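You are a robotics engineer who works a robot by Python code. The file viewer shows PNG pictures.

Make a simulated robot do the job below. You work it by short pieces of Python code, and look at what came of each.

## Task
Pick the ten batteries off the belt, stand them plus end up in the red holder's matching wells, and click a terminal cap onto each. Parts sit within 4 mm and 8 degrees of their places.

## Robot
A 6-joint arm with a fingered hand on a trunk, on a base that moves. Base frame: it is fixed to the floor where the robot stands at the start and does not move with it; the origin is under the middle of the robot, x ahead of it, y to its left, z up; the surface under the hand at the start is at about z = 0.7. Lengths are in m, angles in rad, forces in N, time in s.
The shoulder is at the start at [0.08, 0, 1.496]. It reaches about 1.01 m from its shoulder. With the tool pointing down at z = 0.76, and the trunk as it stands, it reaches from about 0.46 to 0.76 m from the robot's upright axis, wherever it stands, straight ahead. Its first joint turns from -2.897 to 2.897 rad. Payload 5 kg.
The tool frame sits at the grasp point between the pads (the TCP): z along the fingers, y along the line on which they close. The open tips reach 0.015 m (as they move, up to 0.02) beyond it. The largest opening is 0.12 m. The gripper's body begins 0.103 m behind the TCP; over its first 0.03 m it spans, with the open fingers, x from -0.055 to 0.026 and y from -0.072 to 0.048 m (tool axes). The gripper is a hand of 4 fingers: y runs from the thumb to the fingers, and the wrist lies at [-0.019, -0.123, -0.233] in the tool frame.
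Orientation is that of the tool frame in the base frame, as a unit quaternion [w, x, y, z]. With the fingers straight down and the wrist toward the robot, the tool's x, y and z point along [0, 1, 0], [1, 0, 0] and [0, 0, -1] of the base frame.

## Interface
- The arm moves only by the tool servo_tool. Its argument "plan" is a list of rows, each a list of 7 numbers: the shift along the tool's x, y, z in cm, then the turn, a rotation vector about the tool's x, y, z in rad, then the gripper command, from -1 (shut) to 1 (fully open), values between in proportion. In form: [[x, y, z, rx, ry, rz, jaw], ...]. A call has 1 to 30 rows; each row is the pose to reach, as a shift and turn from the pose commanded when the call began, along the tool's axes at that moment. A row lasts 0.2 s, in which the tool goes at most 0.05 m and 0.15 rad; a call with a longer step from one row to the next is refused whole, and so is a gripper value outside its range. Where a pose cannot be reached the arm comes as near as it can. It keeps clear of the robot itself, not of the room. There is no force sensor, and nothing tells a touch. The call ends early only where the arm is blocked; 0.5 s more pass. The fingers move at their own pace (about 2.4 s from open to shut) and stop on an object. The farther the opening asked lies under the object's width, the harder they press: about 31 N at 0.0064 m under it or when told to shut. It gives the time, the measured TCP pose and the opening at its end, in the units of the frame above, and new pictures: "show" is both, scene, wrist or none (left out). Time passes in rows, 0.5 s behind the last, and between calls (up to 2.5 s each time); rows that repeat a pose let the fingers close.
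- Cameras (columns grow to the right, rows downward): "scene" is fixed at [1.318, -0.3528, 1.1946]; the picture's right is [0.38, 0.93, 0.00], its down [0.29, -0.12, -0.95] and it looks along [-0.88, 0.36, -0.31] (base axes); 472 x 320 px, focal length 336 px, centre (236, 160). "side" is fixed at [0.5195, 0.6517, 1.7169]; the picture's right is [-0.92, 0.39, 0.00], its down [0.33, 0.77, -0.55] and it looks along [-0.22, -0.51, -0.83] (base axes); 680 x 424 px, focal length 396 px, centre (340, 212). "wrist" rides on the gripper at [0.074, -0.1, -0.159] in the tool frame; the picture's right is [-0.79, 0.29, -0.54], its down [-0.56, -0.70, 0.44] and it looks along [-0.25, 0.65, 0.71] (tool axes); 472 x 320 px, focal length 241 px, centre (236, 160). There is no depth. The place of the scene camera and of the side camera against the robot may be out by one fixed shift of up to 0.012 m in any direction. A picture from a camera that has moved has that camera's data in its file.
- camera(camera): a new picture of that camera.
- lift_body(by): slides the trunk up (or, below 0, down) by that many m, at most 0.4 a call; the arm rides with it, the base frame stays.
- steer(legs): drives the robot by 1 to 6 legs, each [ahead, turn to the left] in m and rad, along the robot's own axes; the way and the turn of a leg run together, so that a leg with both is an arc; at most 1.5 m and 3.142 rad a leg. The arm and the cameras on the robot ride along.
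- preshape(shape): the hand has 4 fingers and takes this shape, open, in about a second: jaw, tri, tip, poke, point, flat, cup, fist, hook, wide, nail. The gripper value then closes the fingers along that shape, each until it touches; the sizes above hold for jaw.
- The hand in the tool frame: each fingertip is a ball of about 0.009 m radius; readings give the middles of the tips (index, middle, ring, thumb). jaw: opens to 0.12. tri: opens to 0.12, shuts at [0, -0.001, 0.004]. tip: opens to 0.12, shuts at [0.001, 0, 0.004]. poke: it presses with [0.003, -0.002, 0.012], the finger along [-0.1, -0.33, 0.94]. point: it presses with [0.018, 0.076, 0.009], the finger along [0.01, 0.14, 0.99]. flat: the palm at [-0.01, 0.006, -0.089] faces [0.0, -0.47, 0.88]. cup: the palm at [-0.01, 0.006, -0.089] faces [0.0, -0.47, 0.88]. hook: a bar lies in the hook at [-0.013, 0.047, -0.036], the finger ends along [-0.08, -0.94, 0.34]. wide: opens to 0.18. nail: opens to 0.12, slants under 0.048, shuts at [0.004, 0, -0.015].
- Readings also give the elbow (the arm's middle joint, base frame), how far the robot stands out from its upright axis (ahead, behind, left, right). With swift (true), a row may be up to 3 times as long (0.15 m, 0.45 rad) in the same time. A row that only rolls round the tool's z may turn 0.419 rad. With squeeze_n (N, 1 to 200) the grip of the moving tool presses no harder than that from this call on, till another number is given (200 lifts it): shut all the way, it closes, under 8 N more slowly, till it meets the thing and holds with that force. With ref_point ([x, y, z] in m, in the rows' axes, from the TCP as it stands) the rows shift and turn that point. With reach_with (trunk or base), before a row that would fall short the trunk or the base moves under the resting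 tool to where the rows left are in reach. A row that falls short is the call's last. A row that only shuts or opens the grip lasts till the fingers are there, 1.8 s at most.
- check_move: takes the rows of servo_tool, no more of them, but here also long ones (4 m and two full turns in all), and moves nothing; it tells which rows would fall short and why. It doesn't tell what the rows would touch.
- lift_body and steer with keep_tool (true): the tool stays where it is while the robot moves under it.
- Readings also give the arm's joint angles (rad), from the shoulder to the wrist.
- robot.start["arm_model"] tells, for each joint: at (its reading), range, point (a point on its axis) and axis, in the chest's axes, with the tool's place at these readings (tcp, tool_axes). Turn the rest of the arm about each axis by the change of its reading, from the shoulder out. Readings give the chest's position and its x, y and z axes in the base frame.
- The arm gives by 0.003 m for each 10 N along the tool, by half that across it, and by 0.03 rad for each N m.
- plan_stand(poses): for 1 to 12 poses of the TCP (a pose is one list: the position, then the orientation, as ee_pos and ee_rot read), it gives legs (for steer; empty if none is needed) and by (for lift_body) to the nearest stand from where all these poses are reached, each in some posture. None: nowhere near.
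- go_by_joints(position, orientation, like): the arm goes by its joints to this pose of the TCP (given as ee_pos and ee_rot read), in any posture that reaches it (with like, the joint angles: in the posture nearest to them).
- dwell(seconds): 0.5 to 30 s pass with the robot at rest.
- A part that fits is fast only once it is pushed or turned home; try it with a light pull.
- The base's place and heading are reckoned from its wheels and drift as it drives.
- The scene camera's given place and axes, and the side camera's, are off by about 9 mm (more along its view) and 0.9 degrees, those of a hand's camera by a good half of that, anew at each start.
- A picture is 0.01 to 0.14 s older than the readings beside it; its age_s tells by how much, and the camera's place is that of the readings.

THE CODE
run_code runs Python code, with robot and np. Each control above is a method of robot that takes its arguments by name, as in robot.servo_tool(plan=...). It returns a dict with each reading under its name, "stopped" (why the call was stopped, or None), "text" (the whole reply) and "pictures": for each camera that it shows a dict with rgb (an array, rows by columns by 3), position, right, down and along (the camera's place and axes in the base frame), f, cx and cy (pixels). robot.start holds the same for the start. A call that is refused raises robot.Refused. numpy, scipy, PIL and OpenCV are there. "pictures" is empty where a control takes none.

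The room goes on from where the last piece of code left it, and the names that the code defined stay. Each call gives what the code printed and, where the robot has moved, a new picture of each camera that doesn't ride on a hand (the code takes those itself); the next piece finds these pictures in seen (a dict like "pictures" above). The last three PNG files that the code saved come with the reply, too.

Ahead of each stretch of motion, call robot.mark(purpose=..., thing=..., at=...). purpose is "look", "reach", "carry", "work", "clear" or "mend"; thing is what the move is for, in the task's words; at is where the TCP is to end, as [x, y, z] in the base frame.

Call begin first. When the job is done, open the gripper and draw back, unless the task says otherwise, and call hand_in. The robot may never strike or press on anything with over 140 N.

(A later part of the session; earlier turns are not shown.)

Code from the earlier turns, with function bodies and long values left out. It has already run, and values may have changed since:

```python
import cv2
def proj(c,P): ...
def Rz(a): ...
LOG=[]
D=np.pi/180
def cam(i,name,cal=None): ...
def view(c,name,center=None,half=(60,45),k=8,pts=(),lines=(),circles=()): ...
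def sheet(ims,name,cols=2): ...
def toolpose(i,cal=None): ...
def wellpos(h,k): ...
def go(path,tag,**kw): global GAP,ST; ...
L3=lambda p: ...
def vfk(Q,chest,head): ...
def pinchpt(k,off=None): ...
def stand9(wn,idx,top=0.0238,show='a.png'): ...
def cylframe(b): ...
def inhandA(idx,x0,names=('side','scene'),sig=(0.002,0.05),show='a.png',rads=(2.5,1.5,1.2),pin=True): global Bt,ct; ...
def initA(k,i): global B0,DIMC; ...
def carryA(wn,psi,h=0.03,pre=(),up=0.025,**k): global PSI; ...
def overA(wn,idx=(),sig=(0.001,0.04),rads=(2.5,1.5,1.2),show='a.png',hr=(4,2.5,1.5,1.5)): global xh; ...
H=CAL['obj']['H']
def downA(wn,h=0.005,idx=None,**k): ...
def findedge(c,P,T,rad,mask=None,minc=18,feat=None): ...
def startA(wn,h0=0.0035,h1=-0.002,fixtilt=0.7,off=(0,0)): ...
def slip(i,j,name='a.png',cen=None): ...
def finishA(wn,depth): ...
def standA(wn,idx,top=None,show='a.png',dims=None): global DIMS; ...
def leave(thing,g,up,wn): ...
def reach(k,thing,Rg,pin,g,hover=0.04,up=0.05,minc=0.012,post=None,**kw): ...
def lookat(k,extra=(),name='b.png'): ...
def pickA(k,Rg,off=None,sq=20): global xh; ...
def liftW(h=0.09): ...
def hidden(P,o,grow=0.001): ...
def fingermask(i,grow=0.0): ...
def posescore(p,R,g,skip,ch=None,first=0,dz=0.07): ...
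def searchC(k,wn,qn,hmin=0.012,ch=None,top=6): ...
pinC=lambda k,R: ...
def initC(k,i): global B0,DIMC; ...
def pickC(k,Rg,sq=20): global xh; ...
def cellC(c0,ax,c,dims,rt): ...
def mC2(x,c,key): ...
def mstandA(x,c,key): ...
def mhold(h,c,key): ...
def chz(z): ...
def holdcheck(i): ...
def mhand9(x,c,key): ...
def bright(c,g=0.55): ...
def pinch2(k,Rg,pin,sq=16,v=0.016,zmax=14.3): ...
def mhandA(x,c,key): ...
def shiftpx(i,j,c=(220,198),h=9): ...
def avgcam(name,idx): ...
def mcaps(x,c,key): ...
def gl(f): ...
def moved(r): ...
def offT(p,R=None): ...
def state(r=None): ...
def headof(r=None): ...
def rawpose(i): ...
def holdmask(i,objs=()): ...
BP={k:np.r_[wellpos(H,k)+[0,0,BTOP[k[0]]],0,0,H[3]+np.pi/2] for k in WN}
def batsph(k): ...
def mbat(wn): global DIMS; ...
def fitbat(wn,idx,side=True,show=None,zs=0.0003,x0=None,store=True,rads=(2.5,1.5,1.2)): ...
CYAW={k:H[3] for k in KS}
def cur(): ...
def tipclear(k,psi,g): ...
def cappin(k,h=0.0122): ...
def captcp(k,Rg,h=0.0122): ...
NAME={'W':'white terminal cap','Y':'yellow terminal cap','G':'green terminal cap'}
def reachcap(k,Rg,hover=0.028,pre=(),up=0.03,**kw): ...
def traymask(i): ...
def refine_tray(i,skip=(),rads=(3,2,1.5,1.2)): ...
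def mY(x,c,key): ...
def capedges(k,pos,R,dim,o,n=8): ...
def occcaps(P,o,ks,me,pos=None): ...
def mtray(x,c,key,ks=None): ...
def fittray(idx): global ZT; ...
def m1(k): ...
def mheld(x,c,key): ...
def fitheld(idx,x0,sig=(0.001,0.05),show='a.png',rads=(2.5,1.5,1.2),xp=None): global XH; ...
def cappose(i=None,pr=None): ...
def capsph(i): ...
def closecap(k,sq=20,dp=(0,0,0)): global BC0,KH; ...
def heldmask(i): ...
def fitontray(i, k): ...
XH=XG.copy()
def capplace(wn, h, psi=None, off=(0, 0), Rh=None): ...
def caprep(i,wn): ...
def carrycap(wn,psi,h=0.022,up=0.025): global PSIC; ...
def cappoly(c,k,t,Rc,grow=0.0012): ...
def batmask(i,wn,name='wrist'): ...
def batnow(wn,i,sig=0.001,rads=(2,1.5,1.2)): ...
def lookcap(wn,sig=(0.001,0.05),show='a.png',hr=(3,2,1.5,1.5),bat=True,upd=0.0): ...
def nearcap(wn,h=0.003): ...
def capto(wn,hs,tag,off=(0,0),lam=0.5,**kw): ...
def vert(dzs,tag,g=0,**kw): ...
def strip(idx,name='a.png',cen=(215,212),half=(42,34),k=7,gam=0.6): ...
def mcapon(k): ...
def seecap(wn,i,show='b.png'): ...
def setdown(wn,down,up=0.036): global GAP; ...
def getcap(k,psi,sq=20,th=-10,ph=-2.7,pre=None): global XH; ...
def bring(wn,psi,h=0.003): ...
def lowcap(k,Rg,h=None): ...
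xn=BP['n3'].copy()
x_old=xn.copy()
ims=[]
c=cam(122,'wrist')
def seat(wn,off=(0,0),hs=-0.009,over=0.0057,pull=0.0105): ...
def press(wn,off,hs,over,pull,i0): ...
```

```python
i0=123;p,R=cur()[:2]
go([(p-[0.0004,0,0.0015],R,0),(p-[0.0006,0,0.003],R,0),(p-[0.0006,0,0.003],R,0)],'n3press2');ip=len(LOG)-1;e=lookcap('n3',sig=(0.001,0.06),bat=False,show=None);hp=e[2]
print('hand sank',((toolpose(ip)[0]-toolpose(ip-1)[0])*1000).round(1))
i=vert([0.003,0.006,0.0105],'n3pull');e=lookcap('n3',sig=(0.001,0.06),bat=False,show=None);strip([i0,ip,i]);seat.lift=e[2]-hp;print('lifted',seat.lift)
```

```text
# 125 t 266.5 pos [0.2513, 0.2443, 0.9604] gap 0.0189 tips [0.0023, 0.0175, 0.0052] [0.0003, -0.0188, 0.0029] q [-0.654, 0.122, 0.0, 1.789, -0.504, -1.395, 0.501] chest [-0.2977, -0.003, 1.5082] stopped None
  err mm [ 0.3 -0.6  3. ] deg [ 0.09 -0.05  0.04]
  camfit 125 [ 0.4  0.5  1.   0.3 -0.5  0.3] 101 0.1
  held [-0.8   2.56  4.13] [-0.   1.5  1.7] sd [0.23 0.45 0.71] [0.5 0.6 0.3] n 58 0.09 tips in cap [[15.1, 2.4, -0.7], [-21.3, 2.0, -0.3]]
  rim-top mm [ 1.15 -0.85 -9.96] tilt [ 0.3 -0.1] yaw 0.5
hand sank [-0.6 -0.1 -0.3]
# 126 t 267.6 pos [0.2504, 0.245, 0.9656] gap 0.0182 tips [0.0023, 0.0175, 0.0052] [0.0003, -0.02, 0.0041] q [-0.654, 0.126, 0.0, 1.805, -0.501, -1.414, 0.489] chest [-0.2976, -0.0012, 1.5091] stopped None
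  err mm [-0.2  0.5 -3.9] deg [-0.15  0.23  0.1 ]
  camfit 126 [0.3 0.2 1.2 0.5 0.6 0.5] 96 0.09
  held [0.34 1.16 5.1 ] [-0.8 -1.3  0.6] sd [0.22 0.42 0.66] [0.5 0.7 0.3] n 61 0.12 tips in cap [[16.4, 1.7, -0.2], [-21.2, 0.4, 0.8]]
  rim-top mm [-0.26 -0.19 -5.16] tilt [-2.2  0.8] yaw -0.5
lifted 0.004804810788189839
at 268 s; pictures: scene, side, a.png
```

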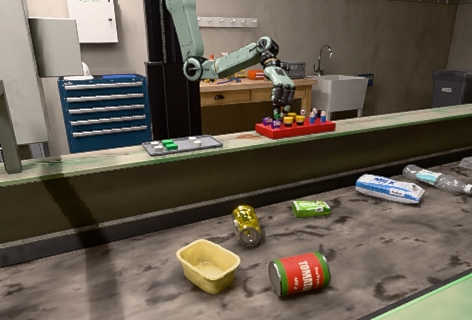

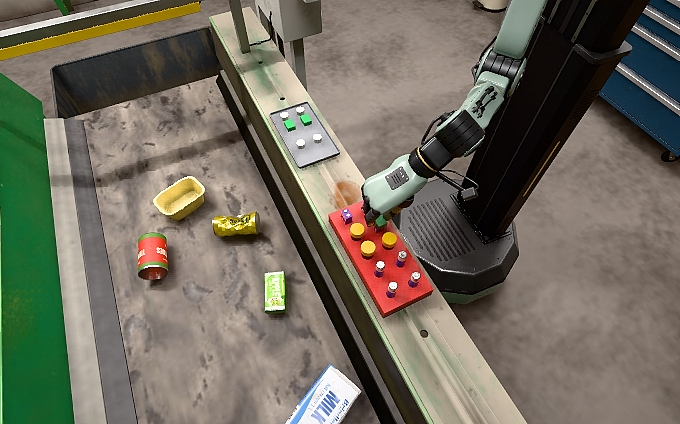

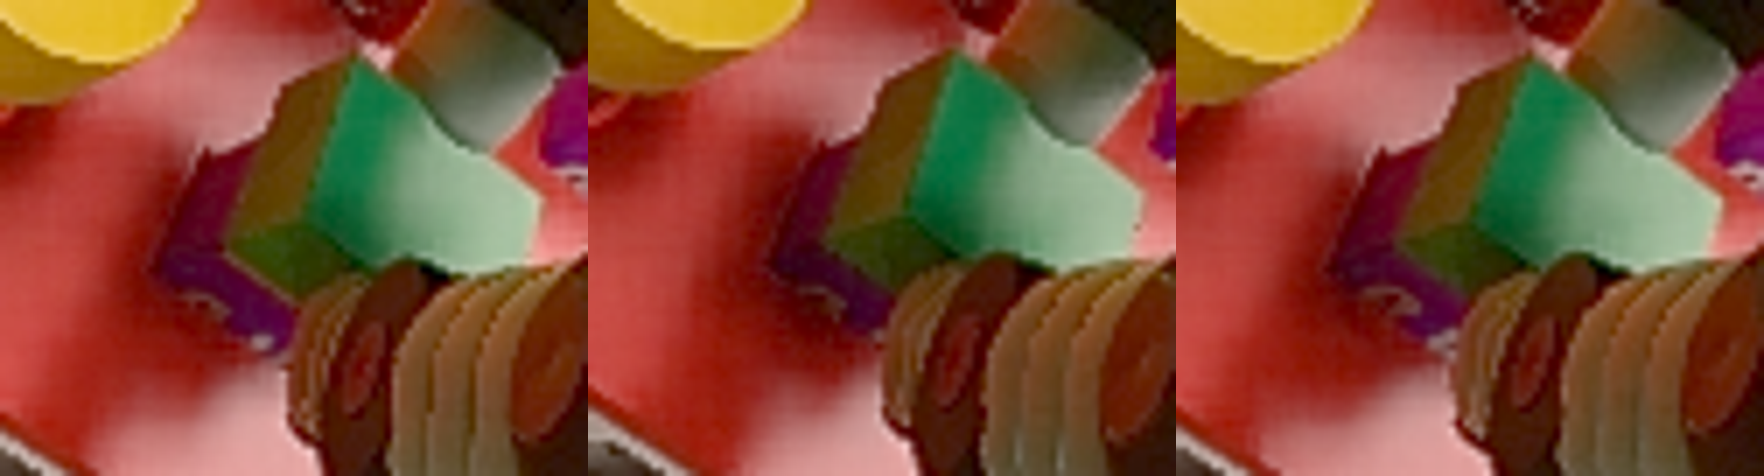

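```python
def unwrap(wn,idx,name='c.png',k=14,gam=0.6):
    ims=[];z=np.arange(0.046 if wn[0]=='a' else 0.030,-0.002,-0.001/k);A=Rz(H[3])
    for j in idx:
        c=cam(j,'wrist')
        if wn[0]=='n':
            s=np.arange(0.016,-0.016,-0.001/k);S,Z=np.meshgrid(s,z);P=np.r_[BP[wn][:2],H[2]]+np.stack([np.full(S.shape,-0.0086),S,Z],-1)@A.T
        else:
            r_=0.009 if wn[0]=='a' else 0.013;v=c['position']-BP[wn][:3];a0=np.arctan2(v[1],v[0]);s=np.arange(-1.3*r_,1.3*r_,0.001/k)/r_+a0;S,Z=np.meshgrid(s,z);P=np.r_[BP[wn][:2],H[2]]+np.stack([r_*np.cos(S),r_*np.sin(S),Z],-1)
        u=proj(c,P.reshape(-1,3)).reshape(P.shape[:2]+(2,)).astype(np.float32)-0.5
        im=cv2.remap((255*(c['rgb']/255.)**gam).astype(np.uint8),u[...,0].copy(),u[...,1].copy(),cv2.INTER_CUBIC)
        for h in range(0,46,5):
            y=int((z[0]*1000-h)*k)
            if 0<=y<len(z): cv2.line(im,(0,y),(18,y),(0,255,255),1);cv2.line(im,(im.shape[1]-18,y),(im.shape[1],y),(0,255,255),1);cv2.putText(im,str(h),(20,y+4),0,0.45,(0,255,255),1)
        ims.append(im)
    sheet(ims,name,len(ims))
unwrap('n3',[122,123,125,126],k=13)
```

```text
at 268 s; pictures: c.png
```

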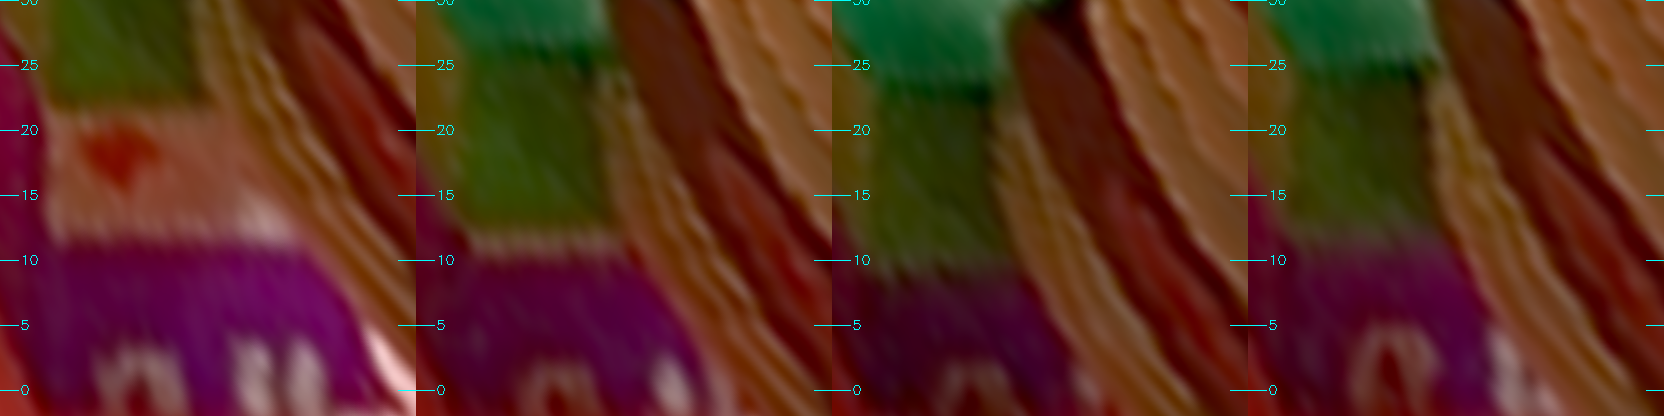

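```python
i=setdown('n3',0.0042)
for wn in ('n1','n2'): fitbat(wn,[j for j in (83,87,97,111,117,121,i)],zs=0.0002)
print(tipclear('G1',3.4,0.033),tipclear('G2',3.4,0.033))
i=getcap('G1',CYAW['G1']/D,ph=-1.9)
```

```text
# 127 t 268.3 pos [0.2513, 0.2441, 0.9623] gap 0.0182 tips [0.0023, 0.0175, 0.0052] [0.0012, -0.0199, 0.0033] q [-0.653, 0.124, 0.0, 1.796, -0.503, -1.403, 0.492] chest [-0.2974, -0.0012, 1.5091] stopped None
  err mm [ 1.3 -0.1  0.6] deg [ 0.06 -0.03  0.06]
  check: every row is in reach
# 128 t 270.4 pos [0.2494, 0.2441, 0.9976] gap 0.028 tips [0.0005, 0.0236, 0.0043] [0.0003, -0.0247, 0.0032] q [-0.653, 0.147, 0.0, 1.88, -0.496, -1.496, 0.443] chest [-0.2976, -0.0012, 1.5091] stopped None
  err mm [-1.2 -0.6  0.8] deg [0.06 0.03 0.02]
  camfit 128 [-0.1 -0.2 -0.1 -0.1  0.6  0.6] 84 0.07
  n3 cap top - well mm [ 0.   0.2 29.3] over battery top 6.5 tilt [ 0.8 -0.8] yaw 0.2 sd [0.1 0.1 0.2]
n1 top-well mm [ 0.19  0.14 22.64] tilt [1.2 0.1] yaw -0.7 sd [0.1  0.06 0.12] [(83, 63, 0.25), (87, 46, 0.42), (97, 60, 0.43), (111, 63, 0.15), (117, 57, 0.2), (121, 23, 1.18), (128, 30, 0.67), (79, 63, 0.23)]
n2 top-well mm [-1.24 -0.03 22.62] tilt [-0.1 -0.2] yaw 2.4 sd [0.15 0.24 0.18] [(121, 19, 1.38), (79, 63, 0.28)]
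(0.0033, 'G2') (0.0033, 'G1')
tip room (0.0033, 'G2')
rows 14 q end [ 0.36  0.18  1.68  0.14 -1.18 -0.49] lim margin [2.23 1.27 0.61 2.38 0.47 2.52] min|q6| 1.18 max dq [0.1  0.02 0.05 0.07 0.05 0.09]
  close: {('hand', 'ledge'): (0.034, 13), ('hand', 'tray'): (0.016, 13), ('hand', 'bat_c1'): (0.027, 0), ('hand', 'bat_n3'): (0.033, 0)}
  check: every row is in reach
# 129 t 273.7 pos [0.3323, -0.1701, 0.9474] gap 0.0294 tips [0.0008, 0.0249, 0.0051] [0.0005, -0.0253, 0.0041] q [0.363, 0.178, 0.0, 1.689, 0.138, -1.183, -0.482] chest [-0.2976, -0.0016, 1.5091] stopped None
  err mm [-0.6 -0.1  0.9] deg [-0.07  0.12 -0.11]
  camfit 129 [ 0.4 -0.3  0.7  0.3  0.1  0.2] 276 0.15
  cap moved [ 0.32  0.04 -0.  ] -0.2
  check: every row is in reach
# 130 t 274.9 pos [0.333, -0.1688, 0.9213] gap 0.0298 tips [0.0008, 0.0249, 0.0051] [0.0005, -0.0253, 0.0041] q [0.36, 0.171, 0.0, 1.618, 0.14, -1.107, -0.489] chest [-0.298, -0.0014, 1.5091] stopped None
  err mm [0.  1.  1.1] deg [-0.05  0.12 -0.15]
  camfit 130 [ 0.1  0.3  0.2 -0.1  0.1 -0.3] 263 0.16
  tips about cap (along, across, over floor) [[25.7, 0.9, 13.4], [-24.5, 0.9, 12.8]]
# 131 t 275.6 pos [0.3329, -0.1688, 0.9215] gap 0.0123 tips [0.0016, 0.0164, 0.0066] [0.0001, -0.0223, 0.0038] q [0.36, 0.173, 0.0, 1.618, 0.138, -1.108, -0.489] chest [-0.2981, -0.0013, 1.5091] stopped None
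  err mm [-0.   0.4  0.8] deg [-0.12  0.1  -0.07]
  camfit 131 [ 0.1  0.   0.7  0.2 -0.1 -0.1] 220 0.22
  prior [-0.45 -0.45  4.09]
  held [-0.56 -0.91  4.5 ] [-0.4  0.3  1. ] sd [0.21 0.4  0.64] [0.4 0.6 0.3] n 60 0.09 tips in cap [[17.4, 1.4, -1.8], [-21.4, 1.2, -0.2]]
  tips over floor [11.7, 13.5]
  on tray [-0.43 -1.17  4.09] [-0.4  0.3  0.9]
at 276 s; pictures: scene, side, b.png, a.png
```

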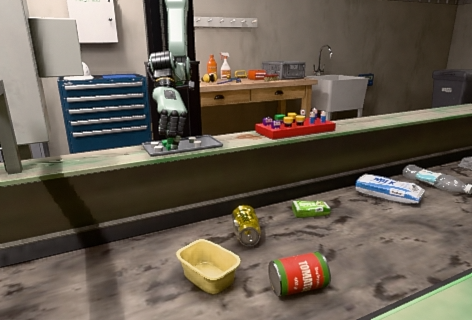

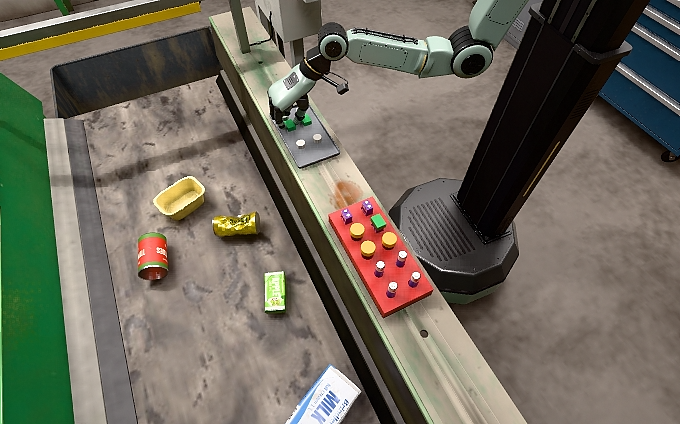

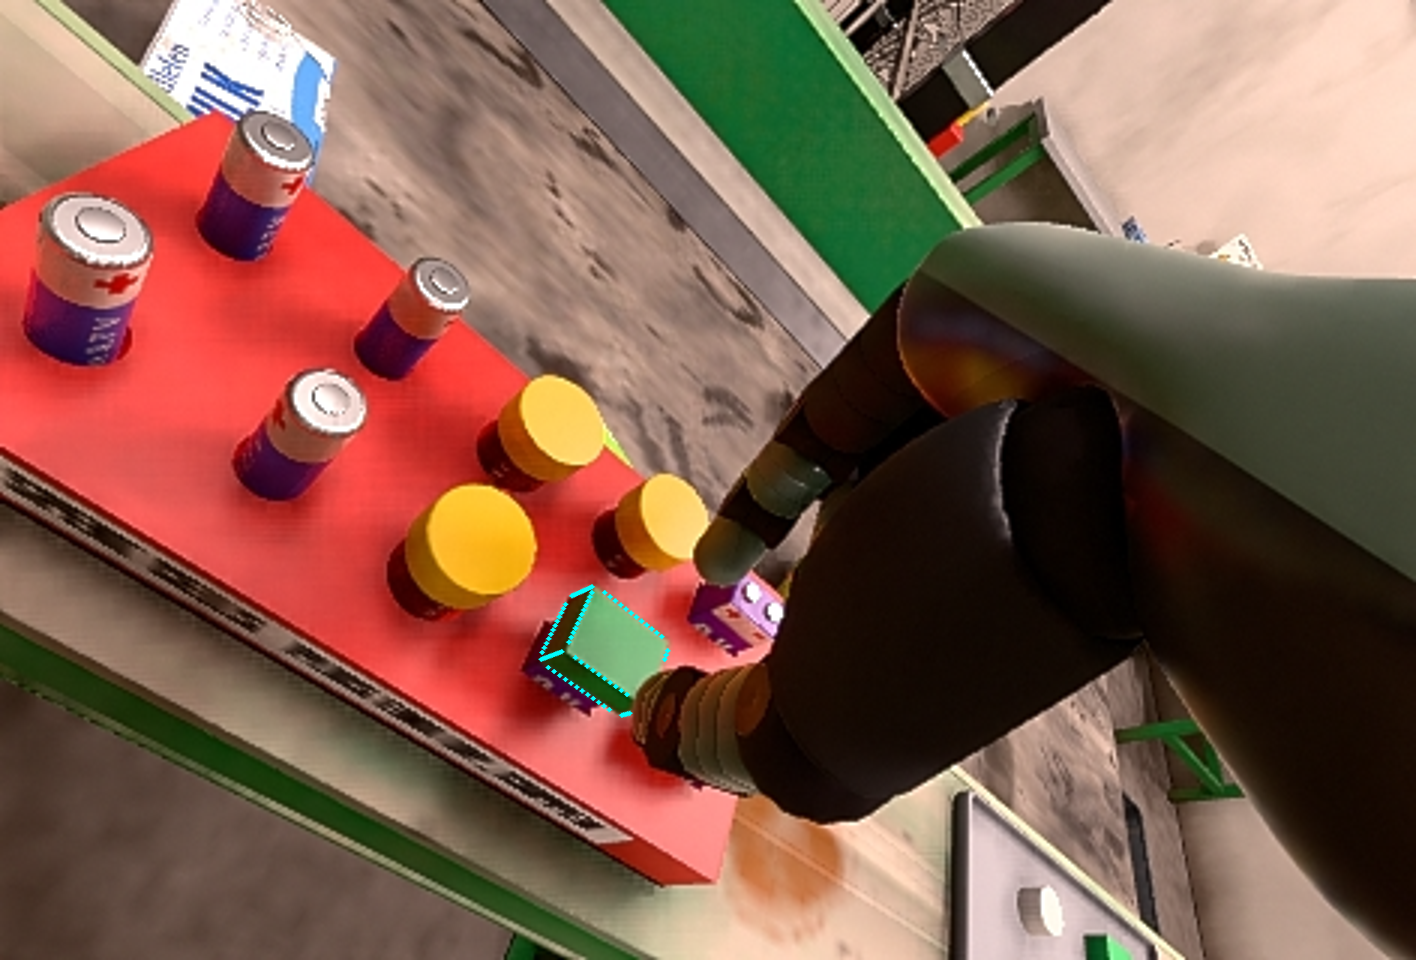

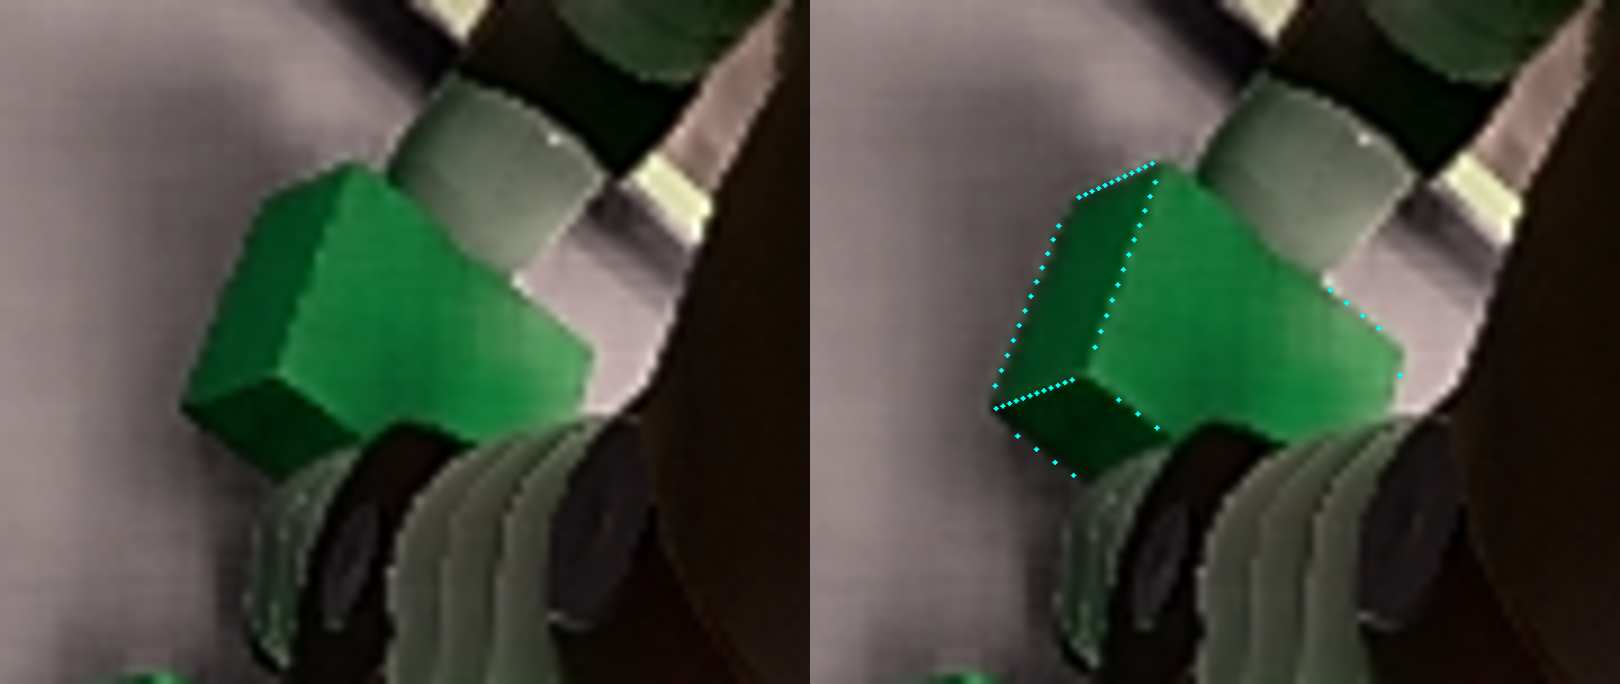

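```python
fitbat('n1',[83,87,97,111,117],zs=0.0002);fitbat('n2',[49],zs=0.0002)
e=bring('n1',3.5,h=0.0035)
```

```text
n1 top-well mm [ 0.19  0.17 22.55] tilt [1.1 0. ] yaw -0.6 sd [0.11 0.06 0.12] [(83, 63, 0.22), (87, 46, 0.4), (97, 60, 0.42), (111, 63, 0.15), (117, 57, 0.25), (79, 63, 0.21)]
n2 top-well mm [-1.31 -0.62 22.78] tilt [ 0.3 -0.1] yaw -1.8 sd [0.11 0.14 0.15] [(49, 37, 0.48), (79, 63, 0.29)]
rows 15 q end [-0.49  0.21  1.77 -0.42 -1.42  0.35] lim margin [2.38 1.32 0.71 2.45 0.54 2.51] min|q6| 1.11 max dq [0.1  0.02 0.06 0.06 0.06 0.09]
  close: {('hand', 'bat_n1'): (0.02, 14), ('hand', 'bat_n2'): (0.034, 14), ('hand', 'bat_c1'): (0.03, 14)}
  check: every row is in reach
# 132 t 279.1 pos [0.3086, 0.1978, 0.9919] gap 0.0146 tips [0.002, 0.0164, 0.0055] [-0.0001, -0.0195, 0.0041] q [-0.485, 0.208, 0.0, 1.778, -0.412, -1.412, 0.344] chest [-0.2975, -0.0012, 1.5091] stopped None
  err mm [-1.1 -0.3  0.1] deg [ 0.17 -0.16  0.18]
  camfit 132 [ 0.  -0.   0.3 -0.4 -0.   0.7] 18 0.07
  held [-0.37 -0.53  4.22] [ 0.1 -0.5  0.3] sd [0.23 0.45 0.72] [0.5 0.8 0.4] n 59 0.12 tips in cap [[17.0, 1.9, -1.3], [-19.0, 0.5, -0.4]]
  battery now - before mm [ 0.29 -0.61  0.  ] yaw -0.0 sd [0.15 0.14] n 39 0.18
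  rim-top mm [ 0.04  0.19 21.32] tilt [-0.9 -0.7] yaw -0.4
rows 4 q end [-0.49  0.21  1.73 -0.41 -1.38  0.35] lim margin [2.38 1.36 0.8  2.45 0.6  2.65] min|q6| 1.38 max dq [0.   0.   0.02 0.   0.01 0.  ]
  close: {('hand', 'holder'): (0.03, 3), ('hand', 'bat_n2'): (0.022, 3), ('hand', 'bat_c1'): (0.03, 3)}
  check: every row is in reach
# 133 t 280.4 pos [0.3097, 0.1984, 0.9736] gap 0.0163 tips [0.0018, 0.0156, 0.0052] [-0.0001, -0.0209, 0.0041] q [-0.485, 0.206, 0.0, 1.733, -0.41, -1.379, 0.347] chest [-0.2976, -0.0012, 1.5091] stopped None
  err mm [0.3 1.  0.5] deg [ 0.19 -0.09  0.14]
  camfit 133 [ 0.3 -0.2 -0.   0.3  0.8  0.5] 15 0.07
  held [-0.43 -0.26  4.14] [0.4 0.3 0.9] sd [0.11 0.21 0.32] [0.4 0.6 0.3] n 59 0.08 tips in cap [[15.9, 1.7, -0.9], [-20.6, 0.7, -0.8]]
  battery now - before mm [0.11 0.03 0.  ] yaw -0.6 sd [0.81 0.59] n 8 0.04
  rim-top mm [0.05 0.26 3.65] tilt [ 0.7 -0.5] yaw 0.7
at 280 s; pictures: scene, side, a.png
```

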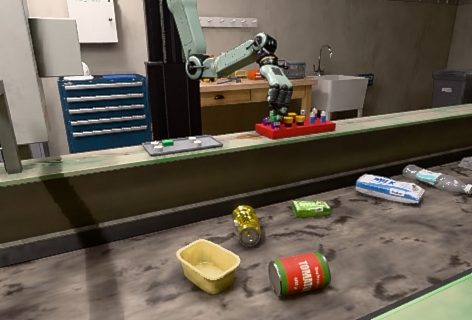

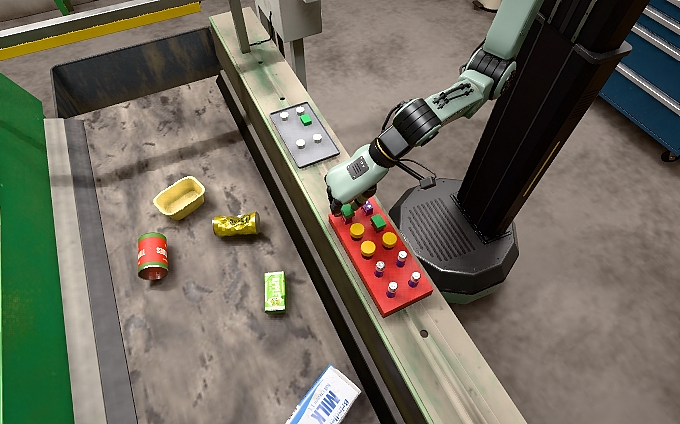

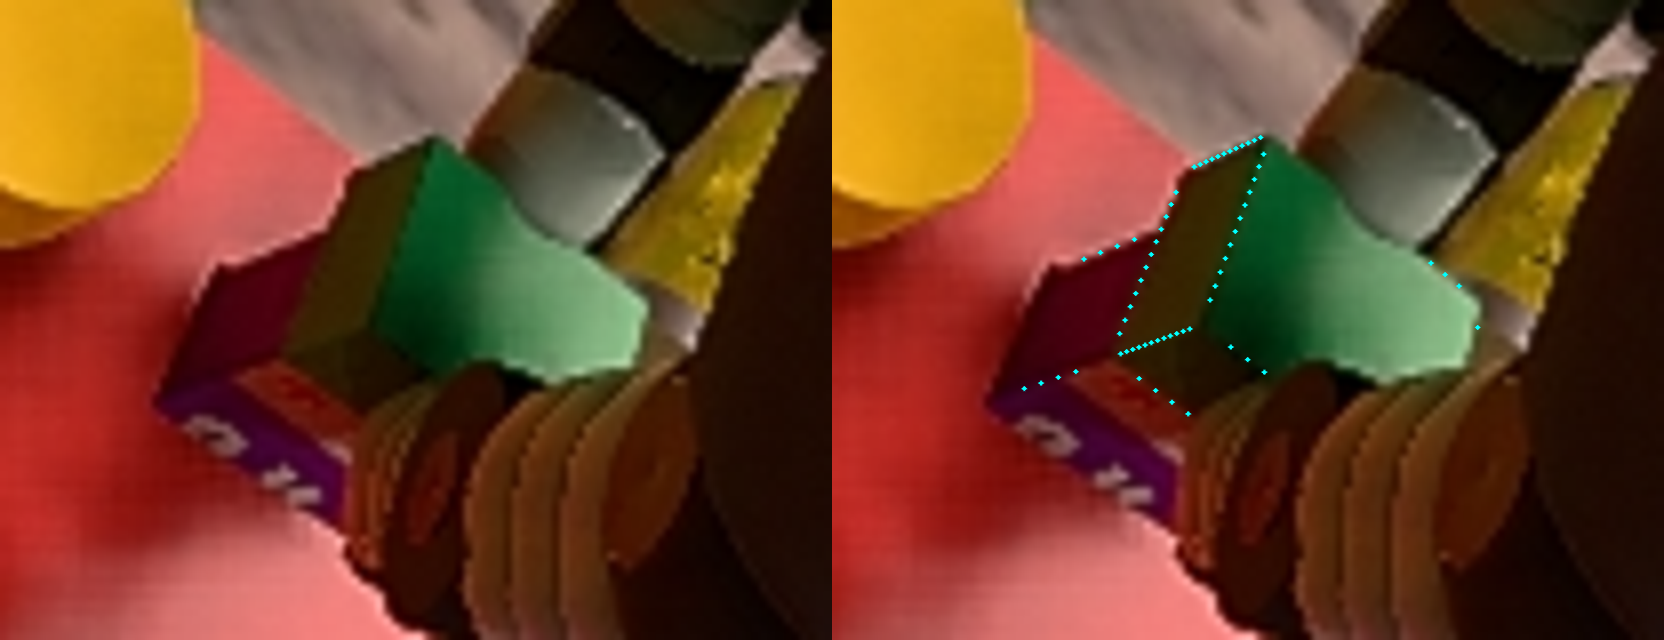

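```python
i=seat('n1',off=(0.0001,-0.0001),hs=-0.0085,over=0.006)
n_=len(LOG);unwrap('n1',[133]+list(range(134,n_)),k=13)
```

```text
# 134 t 281.3 pos [0.3111, 0.1961, 0.965] gap 0.0163 tips [0.0018, 0.0156, 0.0052] [-0.0001, -0.0209, 0.0041] q [-0.483, 0.199, 0.0, 1.714, -0.412, -1.358, 0.356] chest [-0.2975, -0.0012, 1.5091] stopped None
  err mm [ 0.8 -0.8 -0.2] deg [ 0.07  0.04 -0.03]
  camfit 134 [ 0.1 -0.  -0.3  0.9 -0.   0.4] 16 0.05
  held [-0.74  0.36  5.14] [ 0.7 -1.   1.1] sd [0.24 0.46 0.72] [0.5 0.8 0.4] n 56 0.12 tips in cap [[15.3, 2.1, -0.3], [-21.2, 1.3, 0.6]]
  rim-top mm [ 0.66 -1.11 -6.52] tilt [-0.5 -0.7] yaw 0.8
  shift in hand [-0.3  0.6  1. ] [ 0.3 -1.3  0.2] hand over aim -0.6
# 135 t 282.6 pos [0.3105, 0.198, 0.9604] gap 0.0171 tips [0.0036, 0.0165, 0.0048] [-0.0004, -0.0186, 0.0036] q [-0.487, 0.195, 0.0, 1.702, -0.419, -1.339, 0.368] chest [-0.2981, -0.0017, 1.5086] stopped None
  err mm [1.1 0.  4. ] deg [ 0.09 -0.38  0.01]
  camfit 135 [-0.1 -0.1  0.1  0.6  0.   0.1] 13 0.04
  held [-1.    0.94  3.63] [-0.5 -1.1  2.5] sd [0.39 0.76 1.19] [0.5 0.8 0.5] n 50 0.15 tips in cap [[15.8, 3.6, -1.8], [-19.5, 1.5, -0.3]]
  rim-top mm [ 1.39 -0.23 -9.01] tilt [-1.   0.5] yaw 2.2
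  hand over aim 3.9
# 136 t 283.6 pos [0.3109, 0.1991, 0.9653] gap 0.0164 tips [0.0016, 0.0158, 0.0052] [0.0001, -0.0202, 0.0029] q [-0.489, 0.199, 0.0, 1.716, -0.415, -1.36, 0.36] chest [-0.2972, -0.0017, 1.508] stopped None
  err mm [ 0.2  1.2 -5.3] deg [-0.04  0.29  0.12]
  camfit 136 [-0.  -0.   0.2  0.8  0.2  0.3] 16 0.07
  held [-1.25  1.41  5.47] [-3.2 -2.3  0.9] sd [0.4  0.78 1.24] [0.5 0.8 0.5] n 52 0.15 tips in cap [[14.4, 2.6, -0.2], [-21.5, 2.1, 2.6]]
  rim-top mm [ 1.5  -0.44 -5.81] tilt [-1.9  3.2] yaw 0.8
  lifted mm 3.2
at 284 s; pictures: scene, side, b.png, a.png, c.png
```

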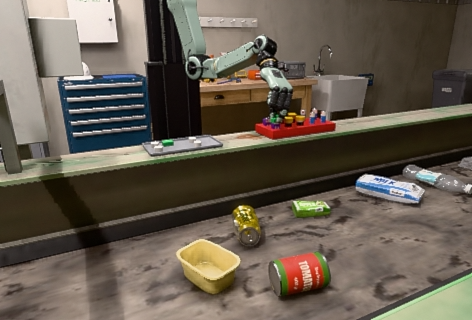

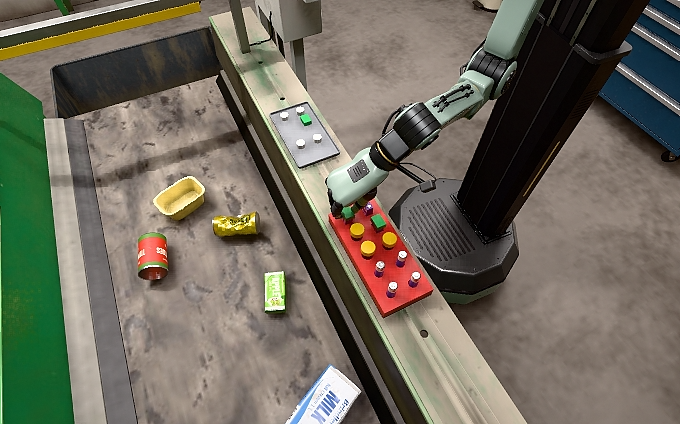

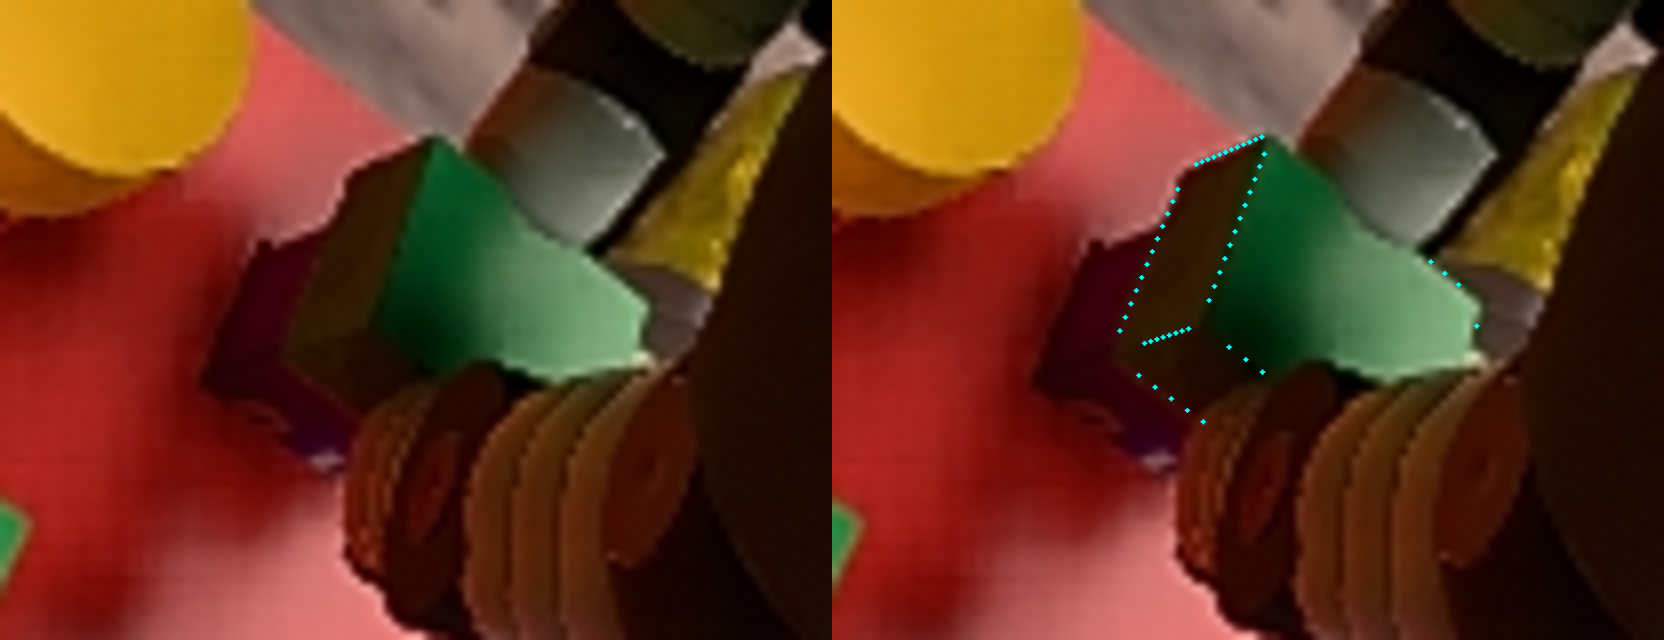

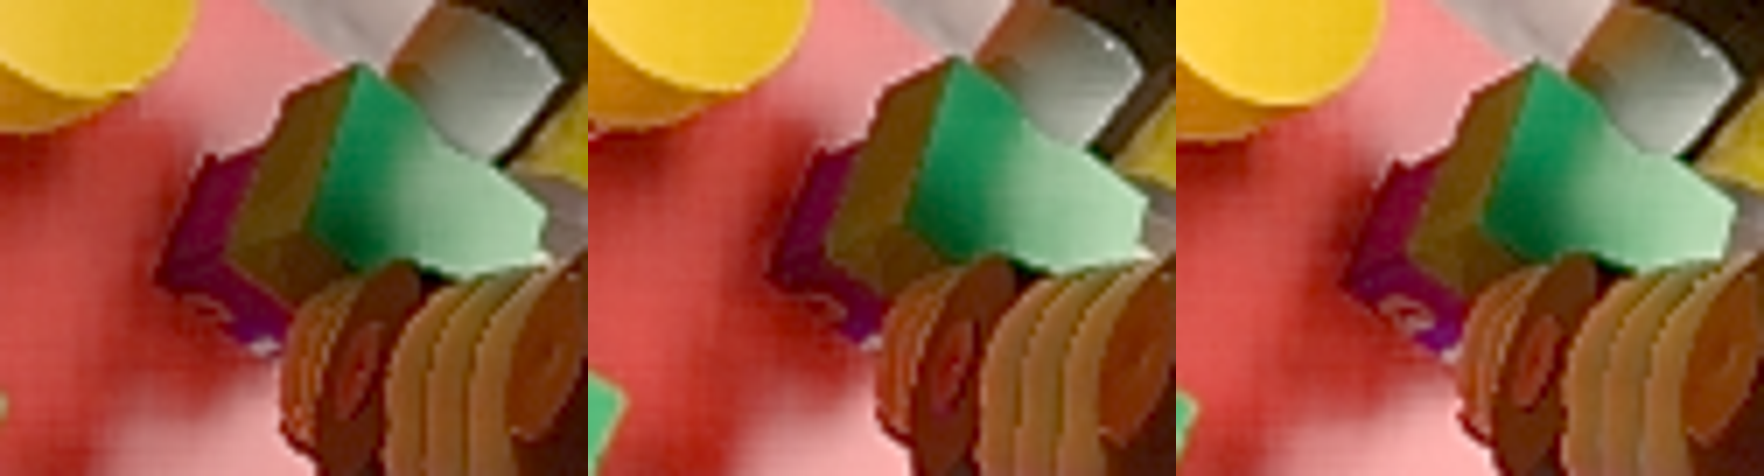

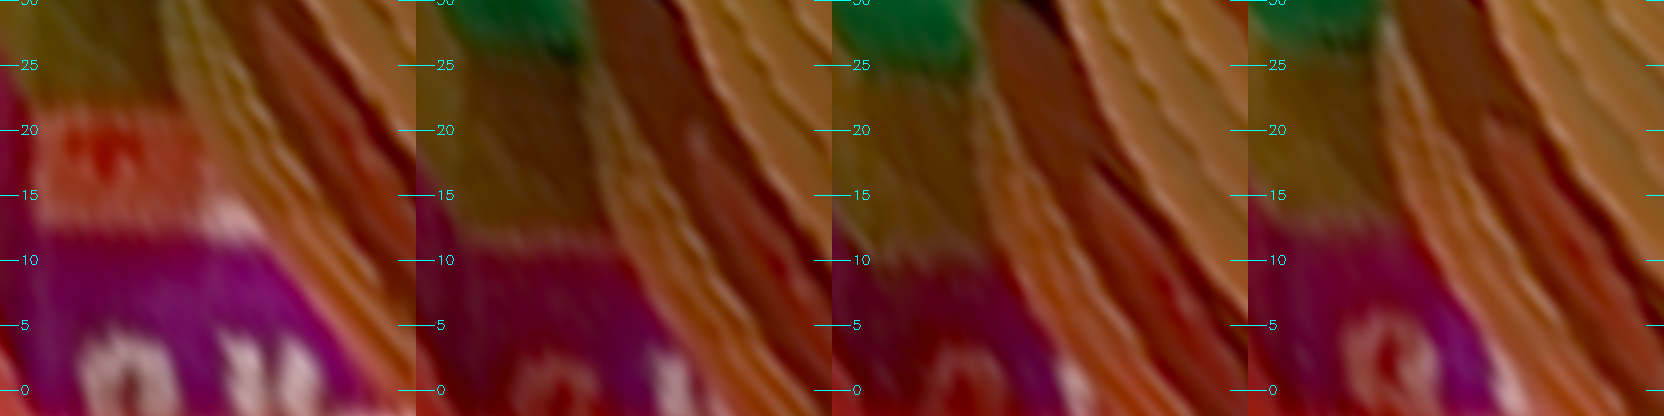

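```python
i=setdown('n1',0.0036)
ims=fitbat('n2',[132,133,i],zs=0.0002,show=True);sheet(ims,'c.png',3)
i=getcap('G2',CYAW['G2']/D,ph=-1.9)
```

```text
# 137 t 284.2 pos [0.3095, 0.1981, 0.963] gap 0.0164 tips [0.0017, 0.0169, 0.0052] [0.0012, -0.0194, 0.0031] q [-0.489, 0.197, 0.0, 1.71, -0.415, -1.353, 0.361] chest [-0.2971, -0.0018, 1.508] stopped None
  err mm [ 0.4 -0.6  1.1] deg [-0.02  0.04  0.01]
  check: every row is in reach
# 138 t 286.2 pos [0.3094, 0.1987, 0.9994] gap 0.0303 tips [0.0012, 0.0242, 0.0048] [0.0003, -0.0245, 0.0043] q [-0.487, 0.222, 0.0, 1.789, -0.407, -1.447, 0.321] chest [-0.2972, -0.0018, 1.508] stopped None
  err mm [ 0.4 -0.1  1.4] deg [ 0.08  0.03 -0.07]
  camfit 138 [ 0.1 -0.1 -0.   0.4  0.2  0.1] 18 0.07
  n1 cap top - well mm [-0.1 -1.2 29.5] over battery top 6.9 tilt [ 0.1 -0.4] yaw -0.4 sd [0.1 0.1 0.2]
n2 top-well mm [-0.7  -0.29 22.94] tilt [ 0.6 -0.1] yaw 0.3 sd [0.05 0.09 0.16] [(132, 63, 0.18), (133, 63, 0.19), (138, 63, 0.16), (79, 63, 0.41)]
tip room (0.0261, 'W1')
rows 13 q end [ 0.41  0.07  1.83  0.17 -1.22 -0.53] lim margin [2.39 1.22 0.63 2.47 0.54 2.47] min|q6| 1.22 max dq [0.1  0.02 0.04 0.06 0.04 0.09]
  close: {('hand', 'ledge'): (0.034, 12), ('hand', 'tray'): (0.016, 12), ('hand', 'bat_n1'): (0.033, 0)}
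  check: every row is in reach
# 139 t 289.2 pos [0.2823, -0.1741, 0.9462] gap 0.0321 tips [0.0007, 0.025, 0.0051] [-0.001, -0.0255, 0.0044] q [0.415, 0.066, 0.0, 1.829, 0.168, -1.215, -0.525] chest [-0.2971, -0.002, 1.508] stopped None
  err mm [-1.1 -1.3 -0.4] deg [-0.16 -0.08 -0.4 ]
  camfit 139 [-0.2  0.   1.   1.1 -0.3 -0.7] 181 0.16
  cap moved [-0.   -0.03 -0.  ] -0.4
  check: every row is in reach
# 140 t 290.5 pos [0.2849, -0.1726, 0.9214] gap 0.0321 tips [0.0007, 0.025, 0.0051] [-0.001, -0.0255, 0.0044] q [0.412, 0.059, 0.0, 1.758, 0.176, -1.14, -0.545] chest [-0.2972, -0.0019, 1.508] stopped None
  err mm [1.3 0.5 1.3] deg [-0.14 -0.1   0.1 ]
  camfit 140 [-0.3 -0.2  0.1  0.7 -0.3 -0.1] 154 0.17
  tips about cap (along, across, over floor) [[26.3, 0.9, 13.5], [-24.2, -0.7, 12.7]]
# 141 t 291.6 pos [0.2847, -0.1725, 0.9213] gap 0.0202 tips [0.0021, 0.018, 0.0042] [0.0001, -0.0194, 0.0035] q [0.412, 0.059, 0.0, 1.758, 0.176, -1.138, -0.545] chest [-0.2972, -0.0019, 1.508] stopped None
  err mm [1.  0.2 0.6] deg [-0.09 -0.09  0.04]
  camfit 141 [-0.1 -0.3  0.5  1.  -0.3 -0.2] 110 0.18
  prior [-0.46 -0.92  3.95]
  held [-0.17  0.18  3.37] [-0.9 -0.2  2.7] sd [0.23 0.44 0.71] [0.4 0.7 0.3] n 59 0.09 tips in cap [[17.9, 1.3, -0.6], [-19.5, 1.2, -0.8]]
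  tips over floor [14.0, 13.7]
  on tray [-0.35  0.55  3.97] [-0.7 -0.3  3. ]
at 292 s; pictures: scene, side, b.png, c.png, a.png
```

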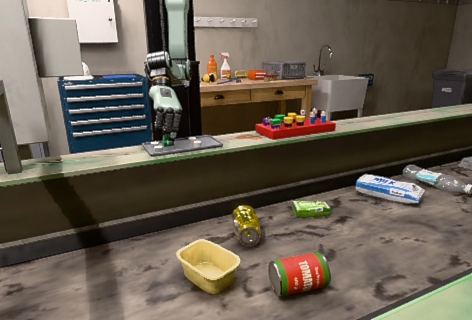

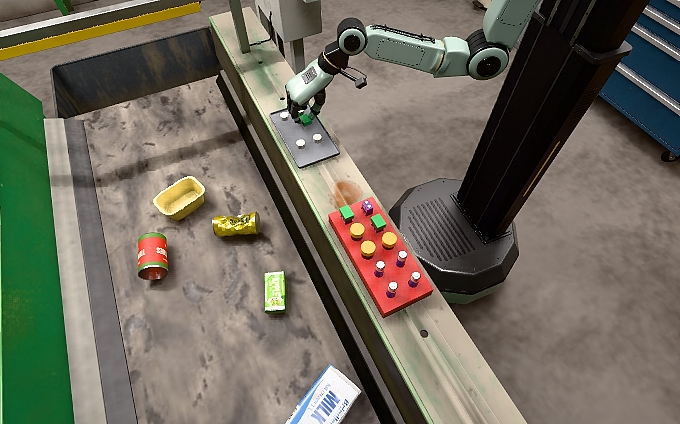

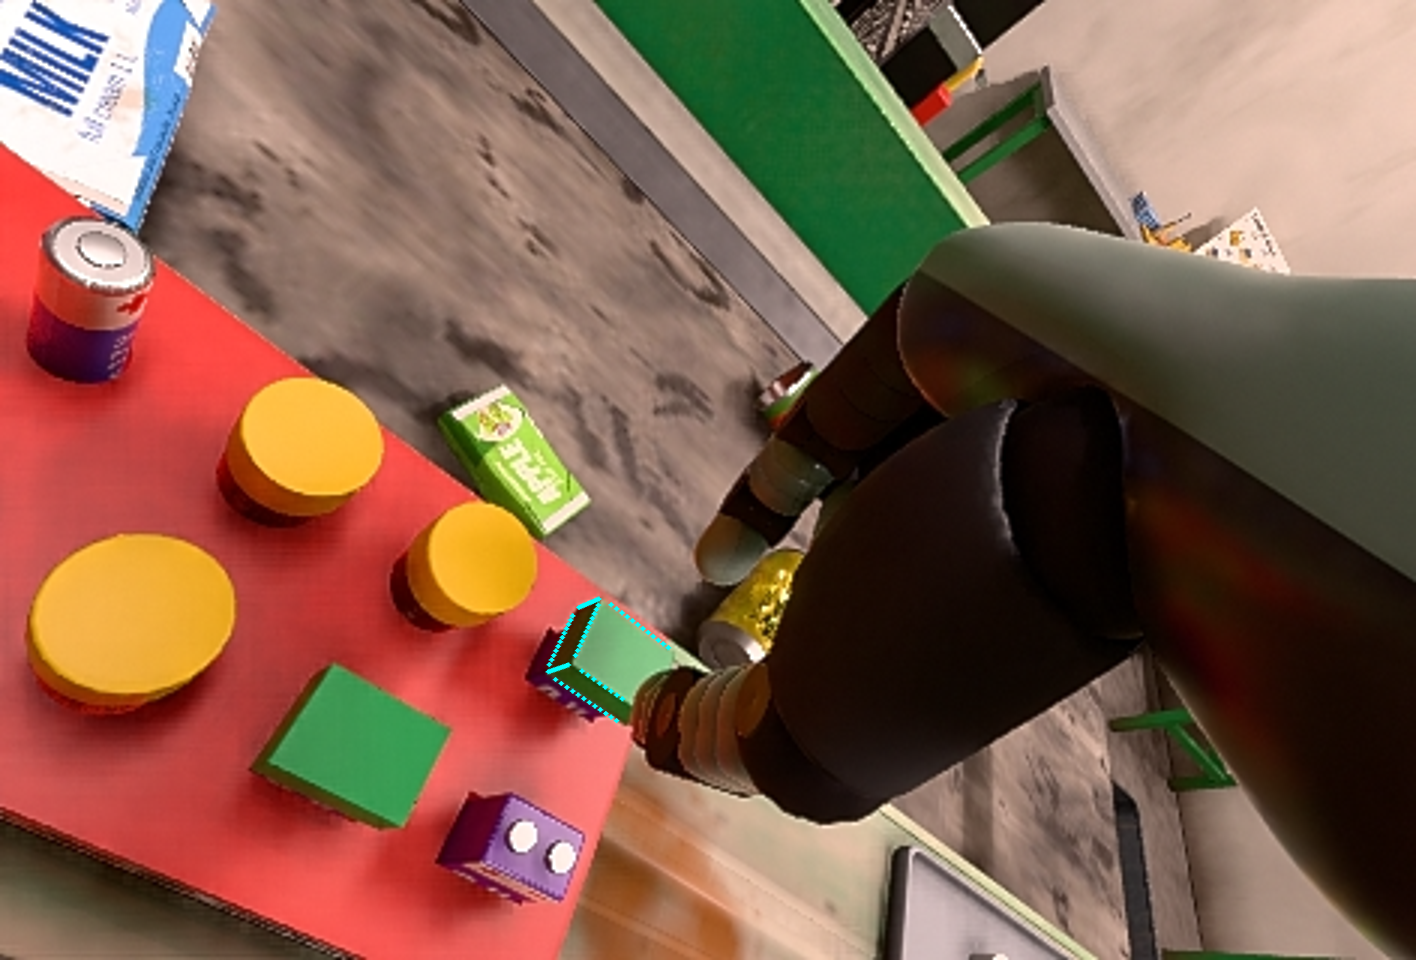

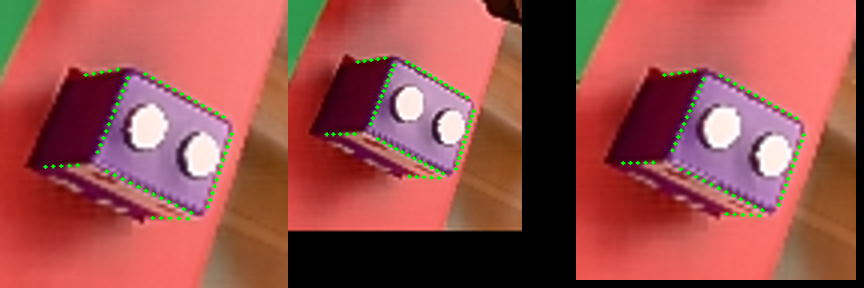

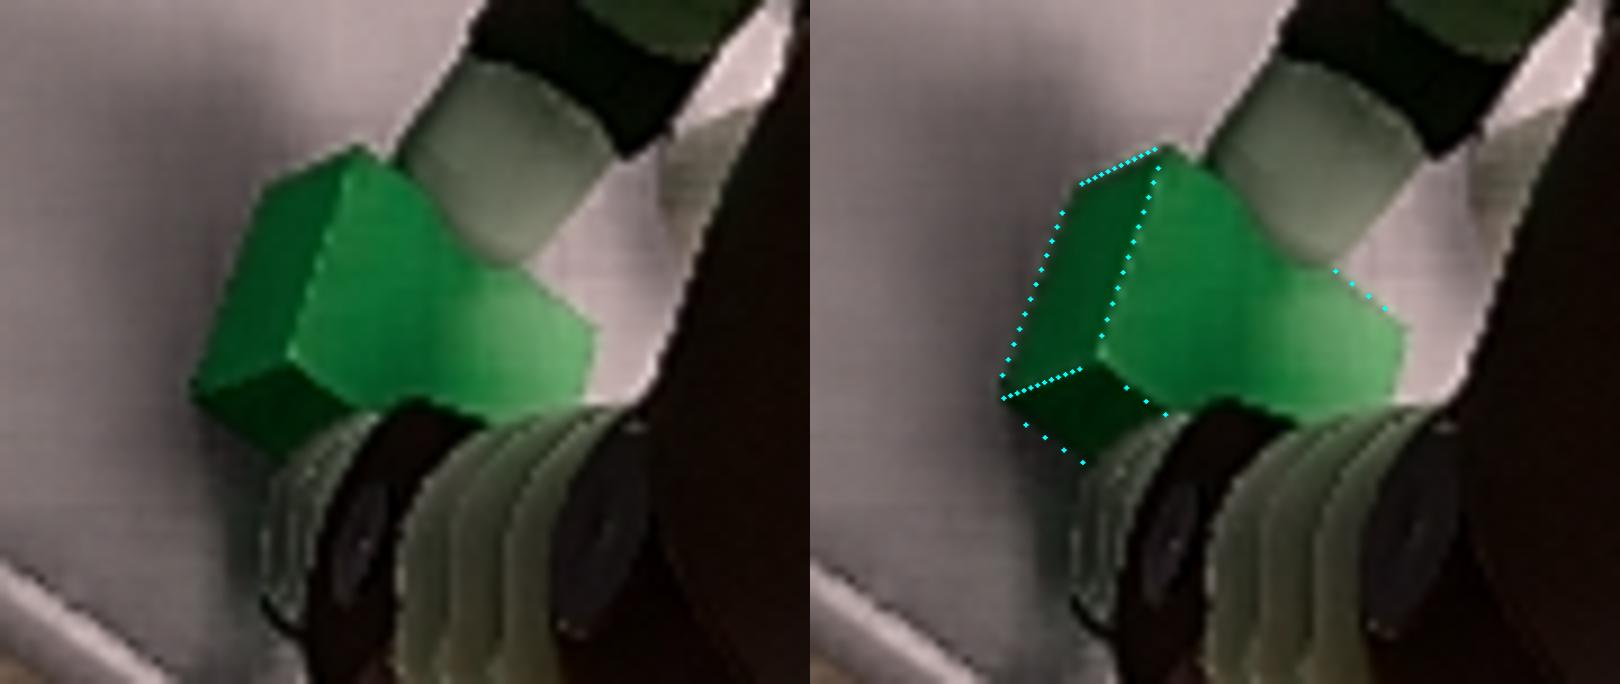

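```python
e=bring('n2',3.5,h=0.0035)
```

```text
rows 15 q end [-0.55  0.1   1.93 -0.44 -1.49  0.39] lim margin [2.32 1.21 0.55 2.42 0.47 2.46] min|q6| 1.14 max dq [0.11 0.02 0.06 0.07 0.06 0.1 ]
  close: {('hand', 'bat_n1'): (0.031, 14), ('hand', 'bat_n2'): (0.016, 14), ('hand', 'bat_n3'): (0.032, 14)}
  check: every row is in reach
# 142 t 295.1 pos [0.2534, 0.1941, 0.9922] gap 0.0196 tips [0.002, 0.0168, 0.0048] [-0.0005, -0.0173, 0.0026] q [-0.543, 0.099, 0.0, 1.929, -0.44, -1.489, 0.387] chest [-0.2972, -0.0016, 1.508] stopped None
  err mm [-0.7  0.7  0. ] deg [0.06 0.24 0.06]
  camfit 142 [ 0.4 -0.  -0.1  0.1  0.7  0.2] 46 0.08
  held [-0.76  1.24  3.82] [0.9 0.1 1.8] sd [0.24 0.46 0.73] [0.5 1.  0.4] n 57 0.14 tips in cap [[15.7, 2.1, -0.9], [-18.5, 1.0, 0.5]]
  battery now - before mm [ 0.42 -0.3   0.  ] yaw 0.4 sd [0.15 0.12] n 41 0.22
  rim-top mm [-0.44  0.24 22.12] tilt [ 0.6 -1.7] yaw -1.4
rows 4 q end [-0.56  0.08  1.89 -0.47 -1.43  0.39] lim margin [2.31 1.23 0.64 2.4  0.53 2.61] min|q6| 1.43 max dq [0.01 0.01 0.02 0.01 0.03 0.  ]
  close: {('hand', 'holder'): (0.03, 3), ('hand', 'bat_n1'): (0.019, 3), ('hand', 'bat_n3'): (0.029, 3)}
  check: every row is in reach
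# 143 t 296.4 pos [0.2536, 0.194, 0.9731] gap 0.0195 tips [0.002, 0.0168, 0.0048] [0.0004, -0.0181, 0.0023] q [-0.555, 0.079, 0.0, 1.887, -0.463, -1.421, 0.391] chest [-0.2973, -0.0018, 1.508] stopped None
  err mm [ 0.2  0.1 -0.5] deg [ 0.19 -0.27  0.18]
  camfit 143 [-0.1  0.7  0.5  0.3  0.4  0.6] 84 0.11
  held [-0.49  1.24  3.94] [0.4 0.5 0.3] sd [0.12 0.22 0.32] [0.4 0.6 0.3] n 58 0.09 tips in cap [[15.6, 2.2, -0.6], [-19.4, 1.3, 0.6]]
  battery now - before mm [-0.04 -0.01 -0.  ] yaw 0.2 sd [0.81 0.58] n 8 0.06
  rim-top mm [-0.15 -0.1   2.27] tilt [0.1 0.4] yaw -1.3
at 296 s; pictures: scene, side, a.png
```

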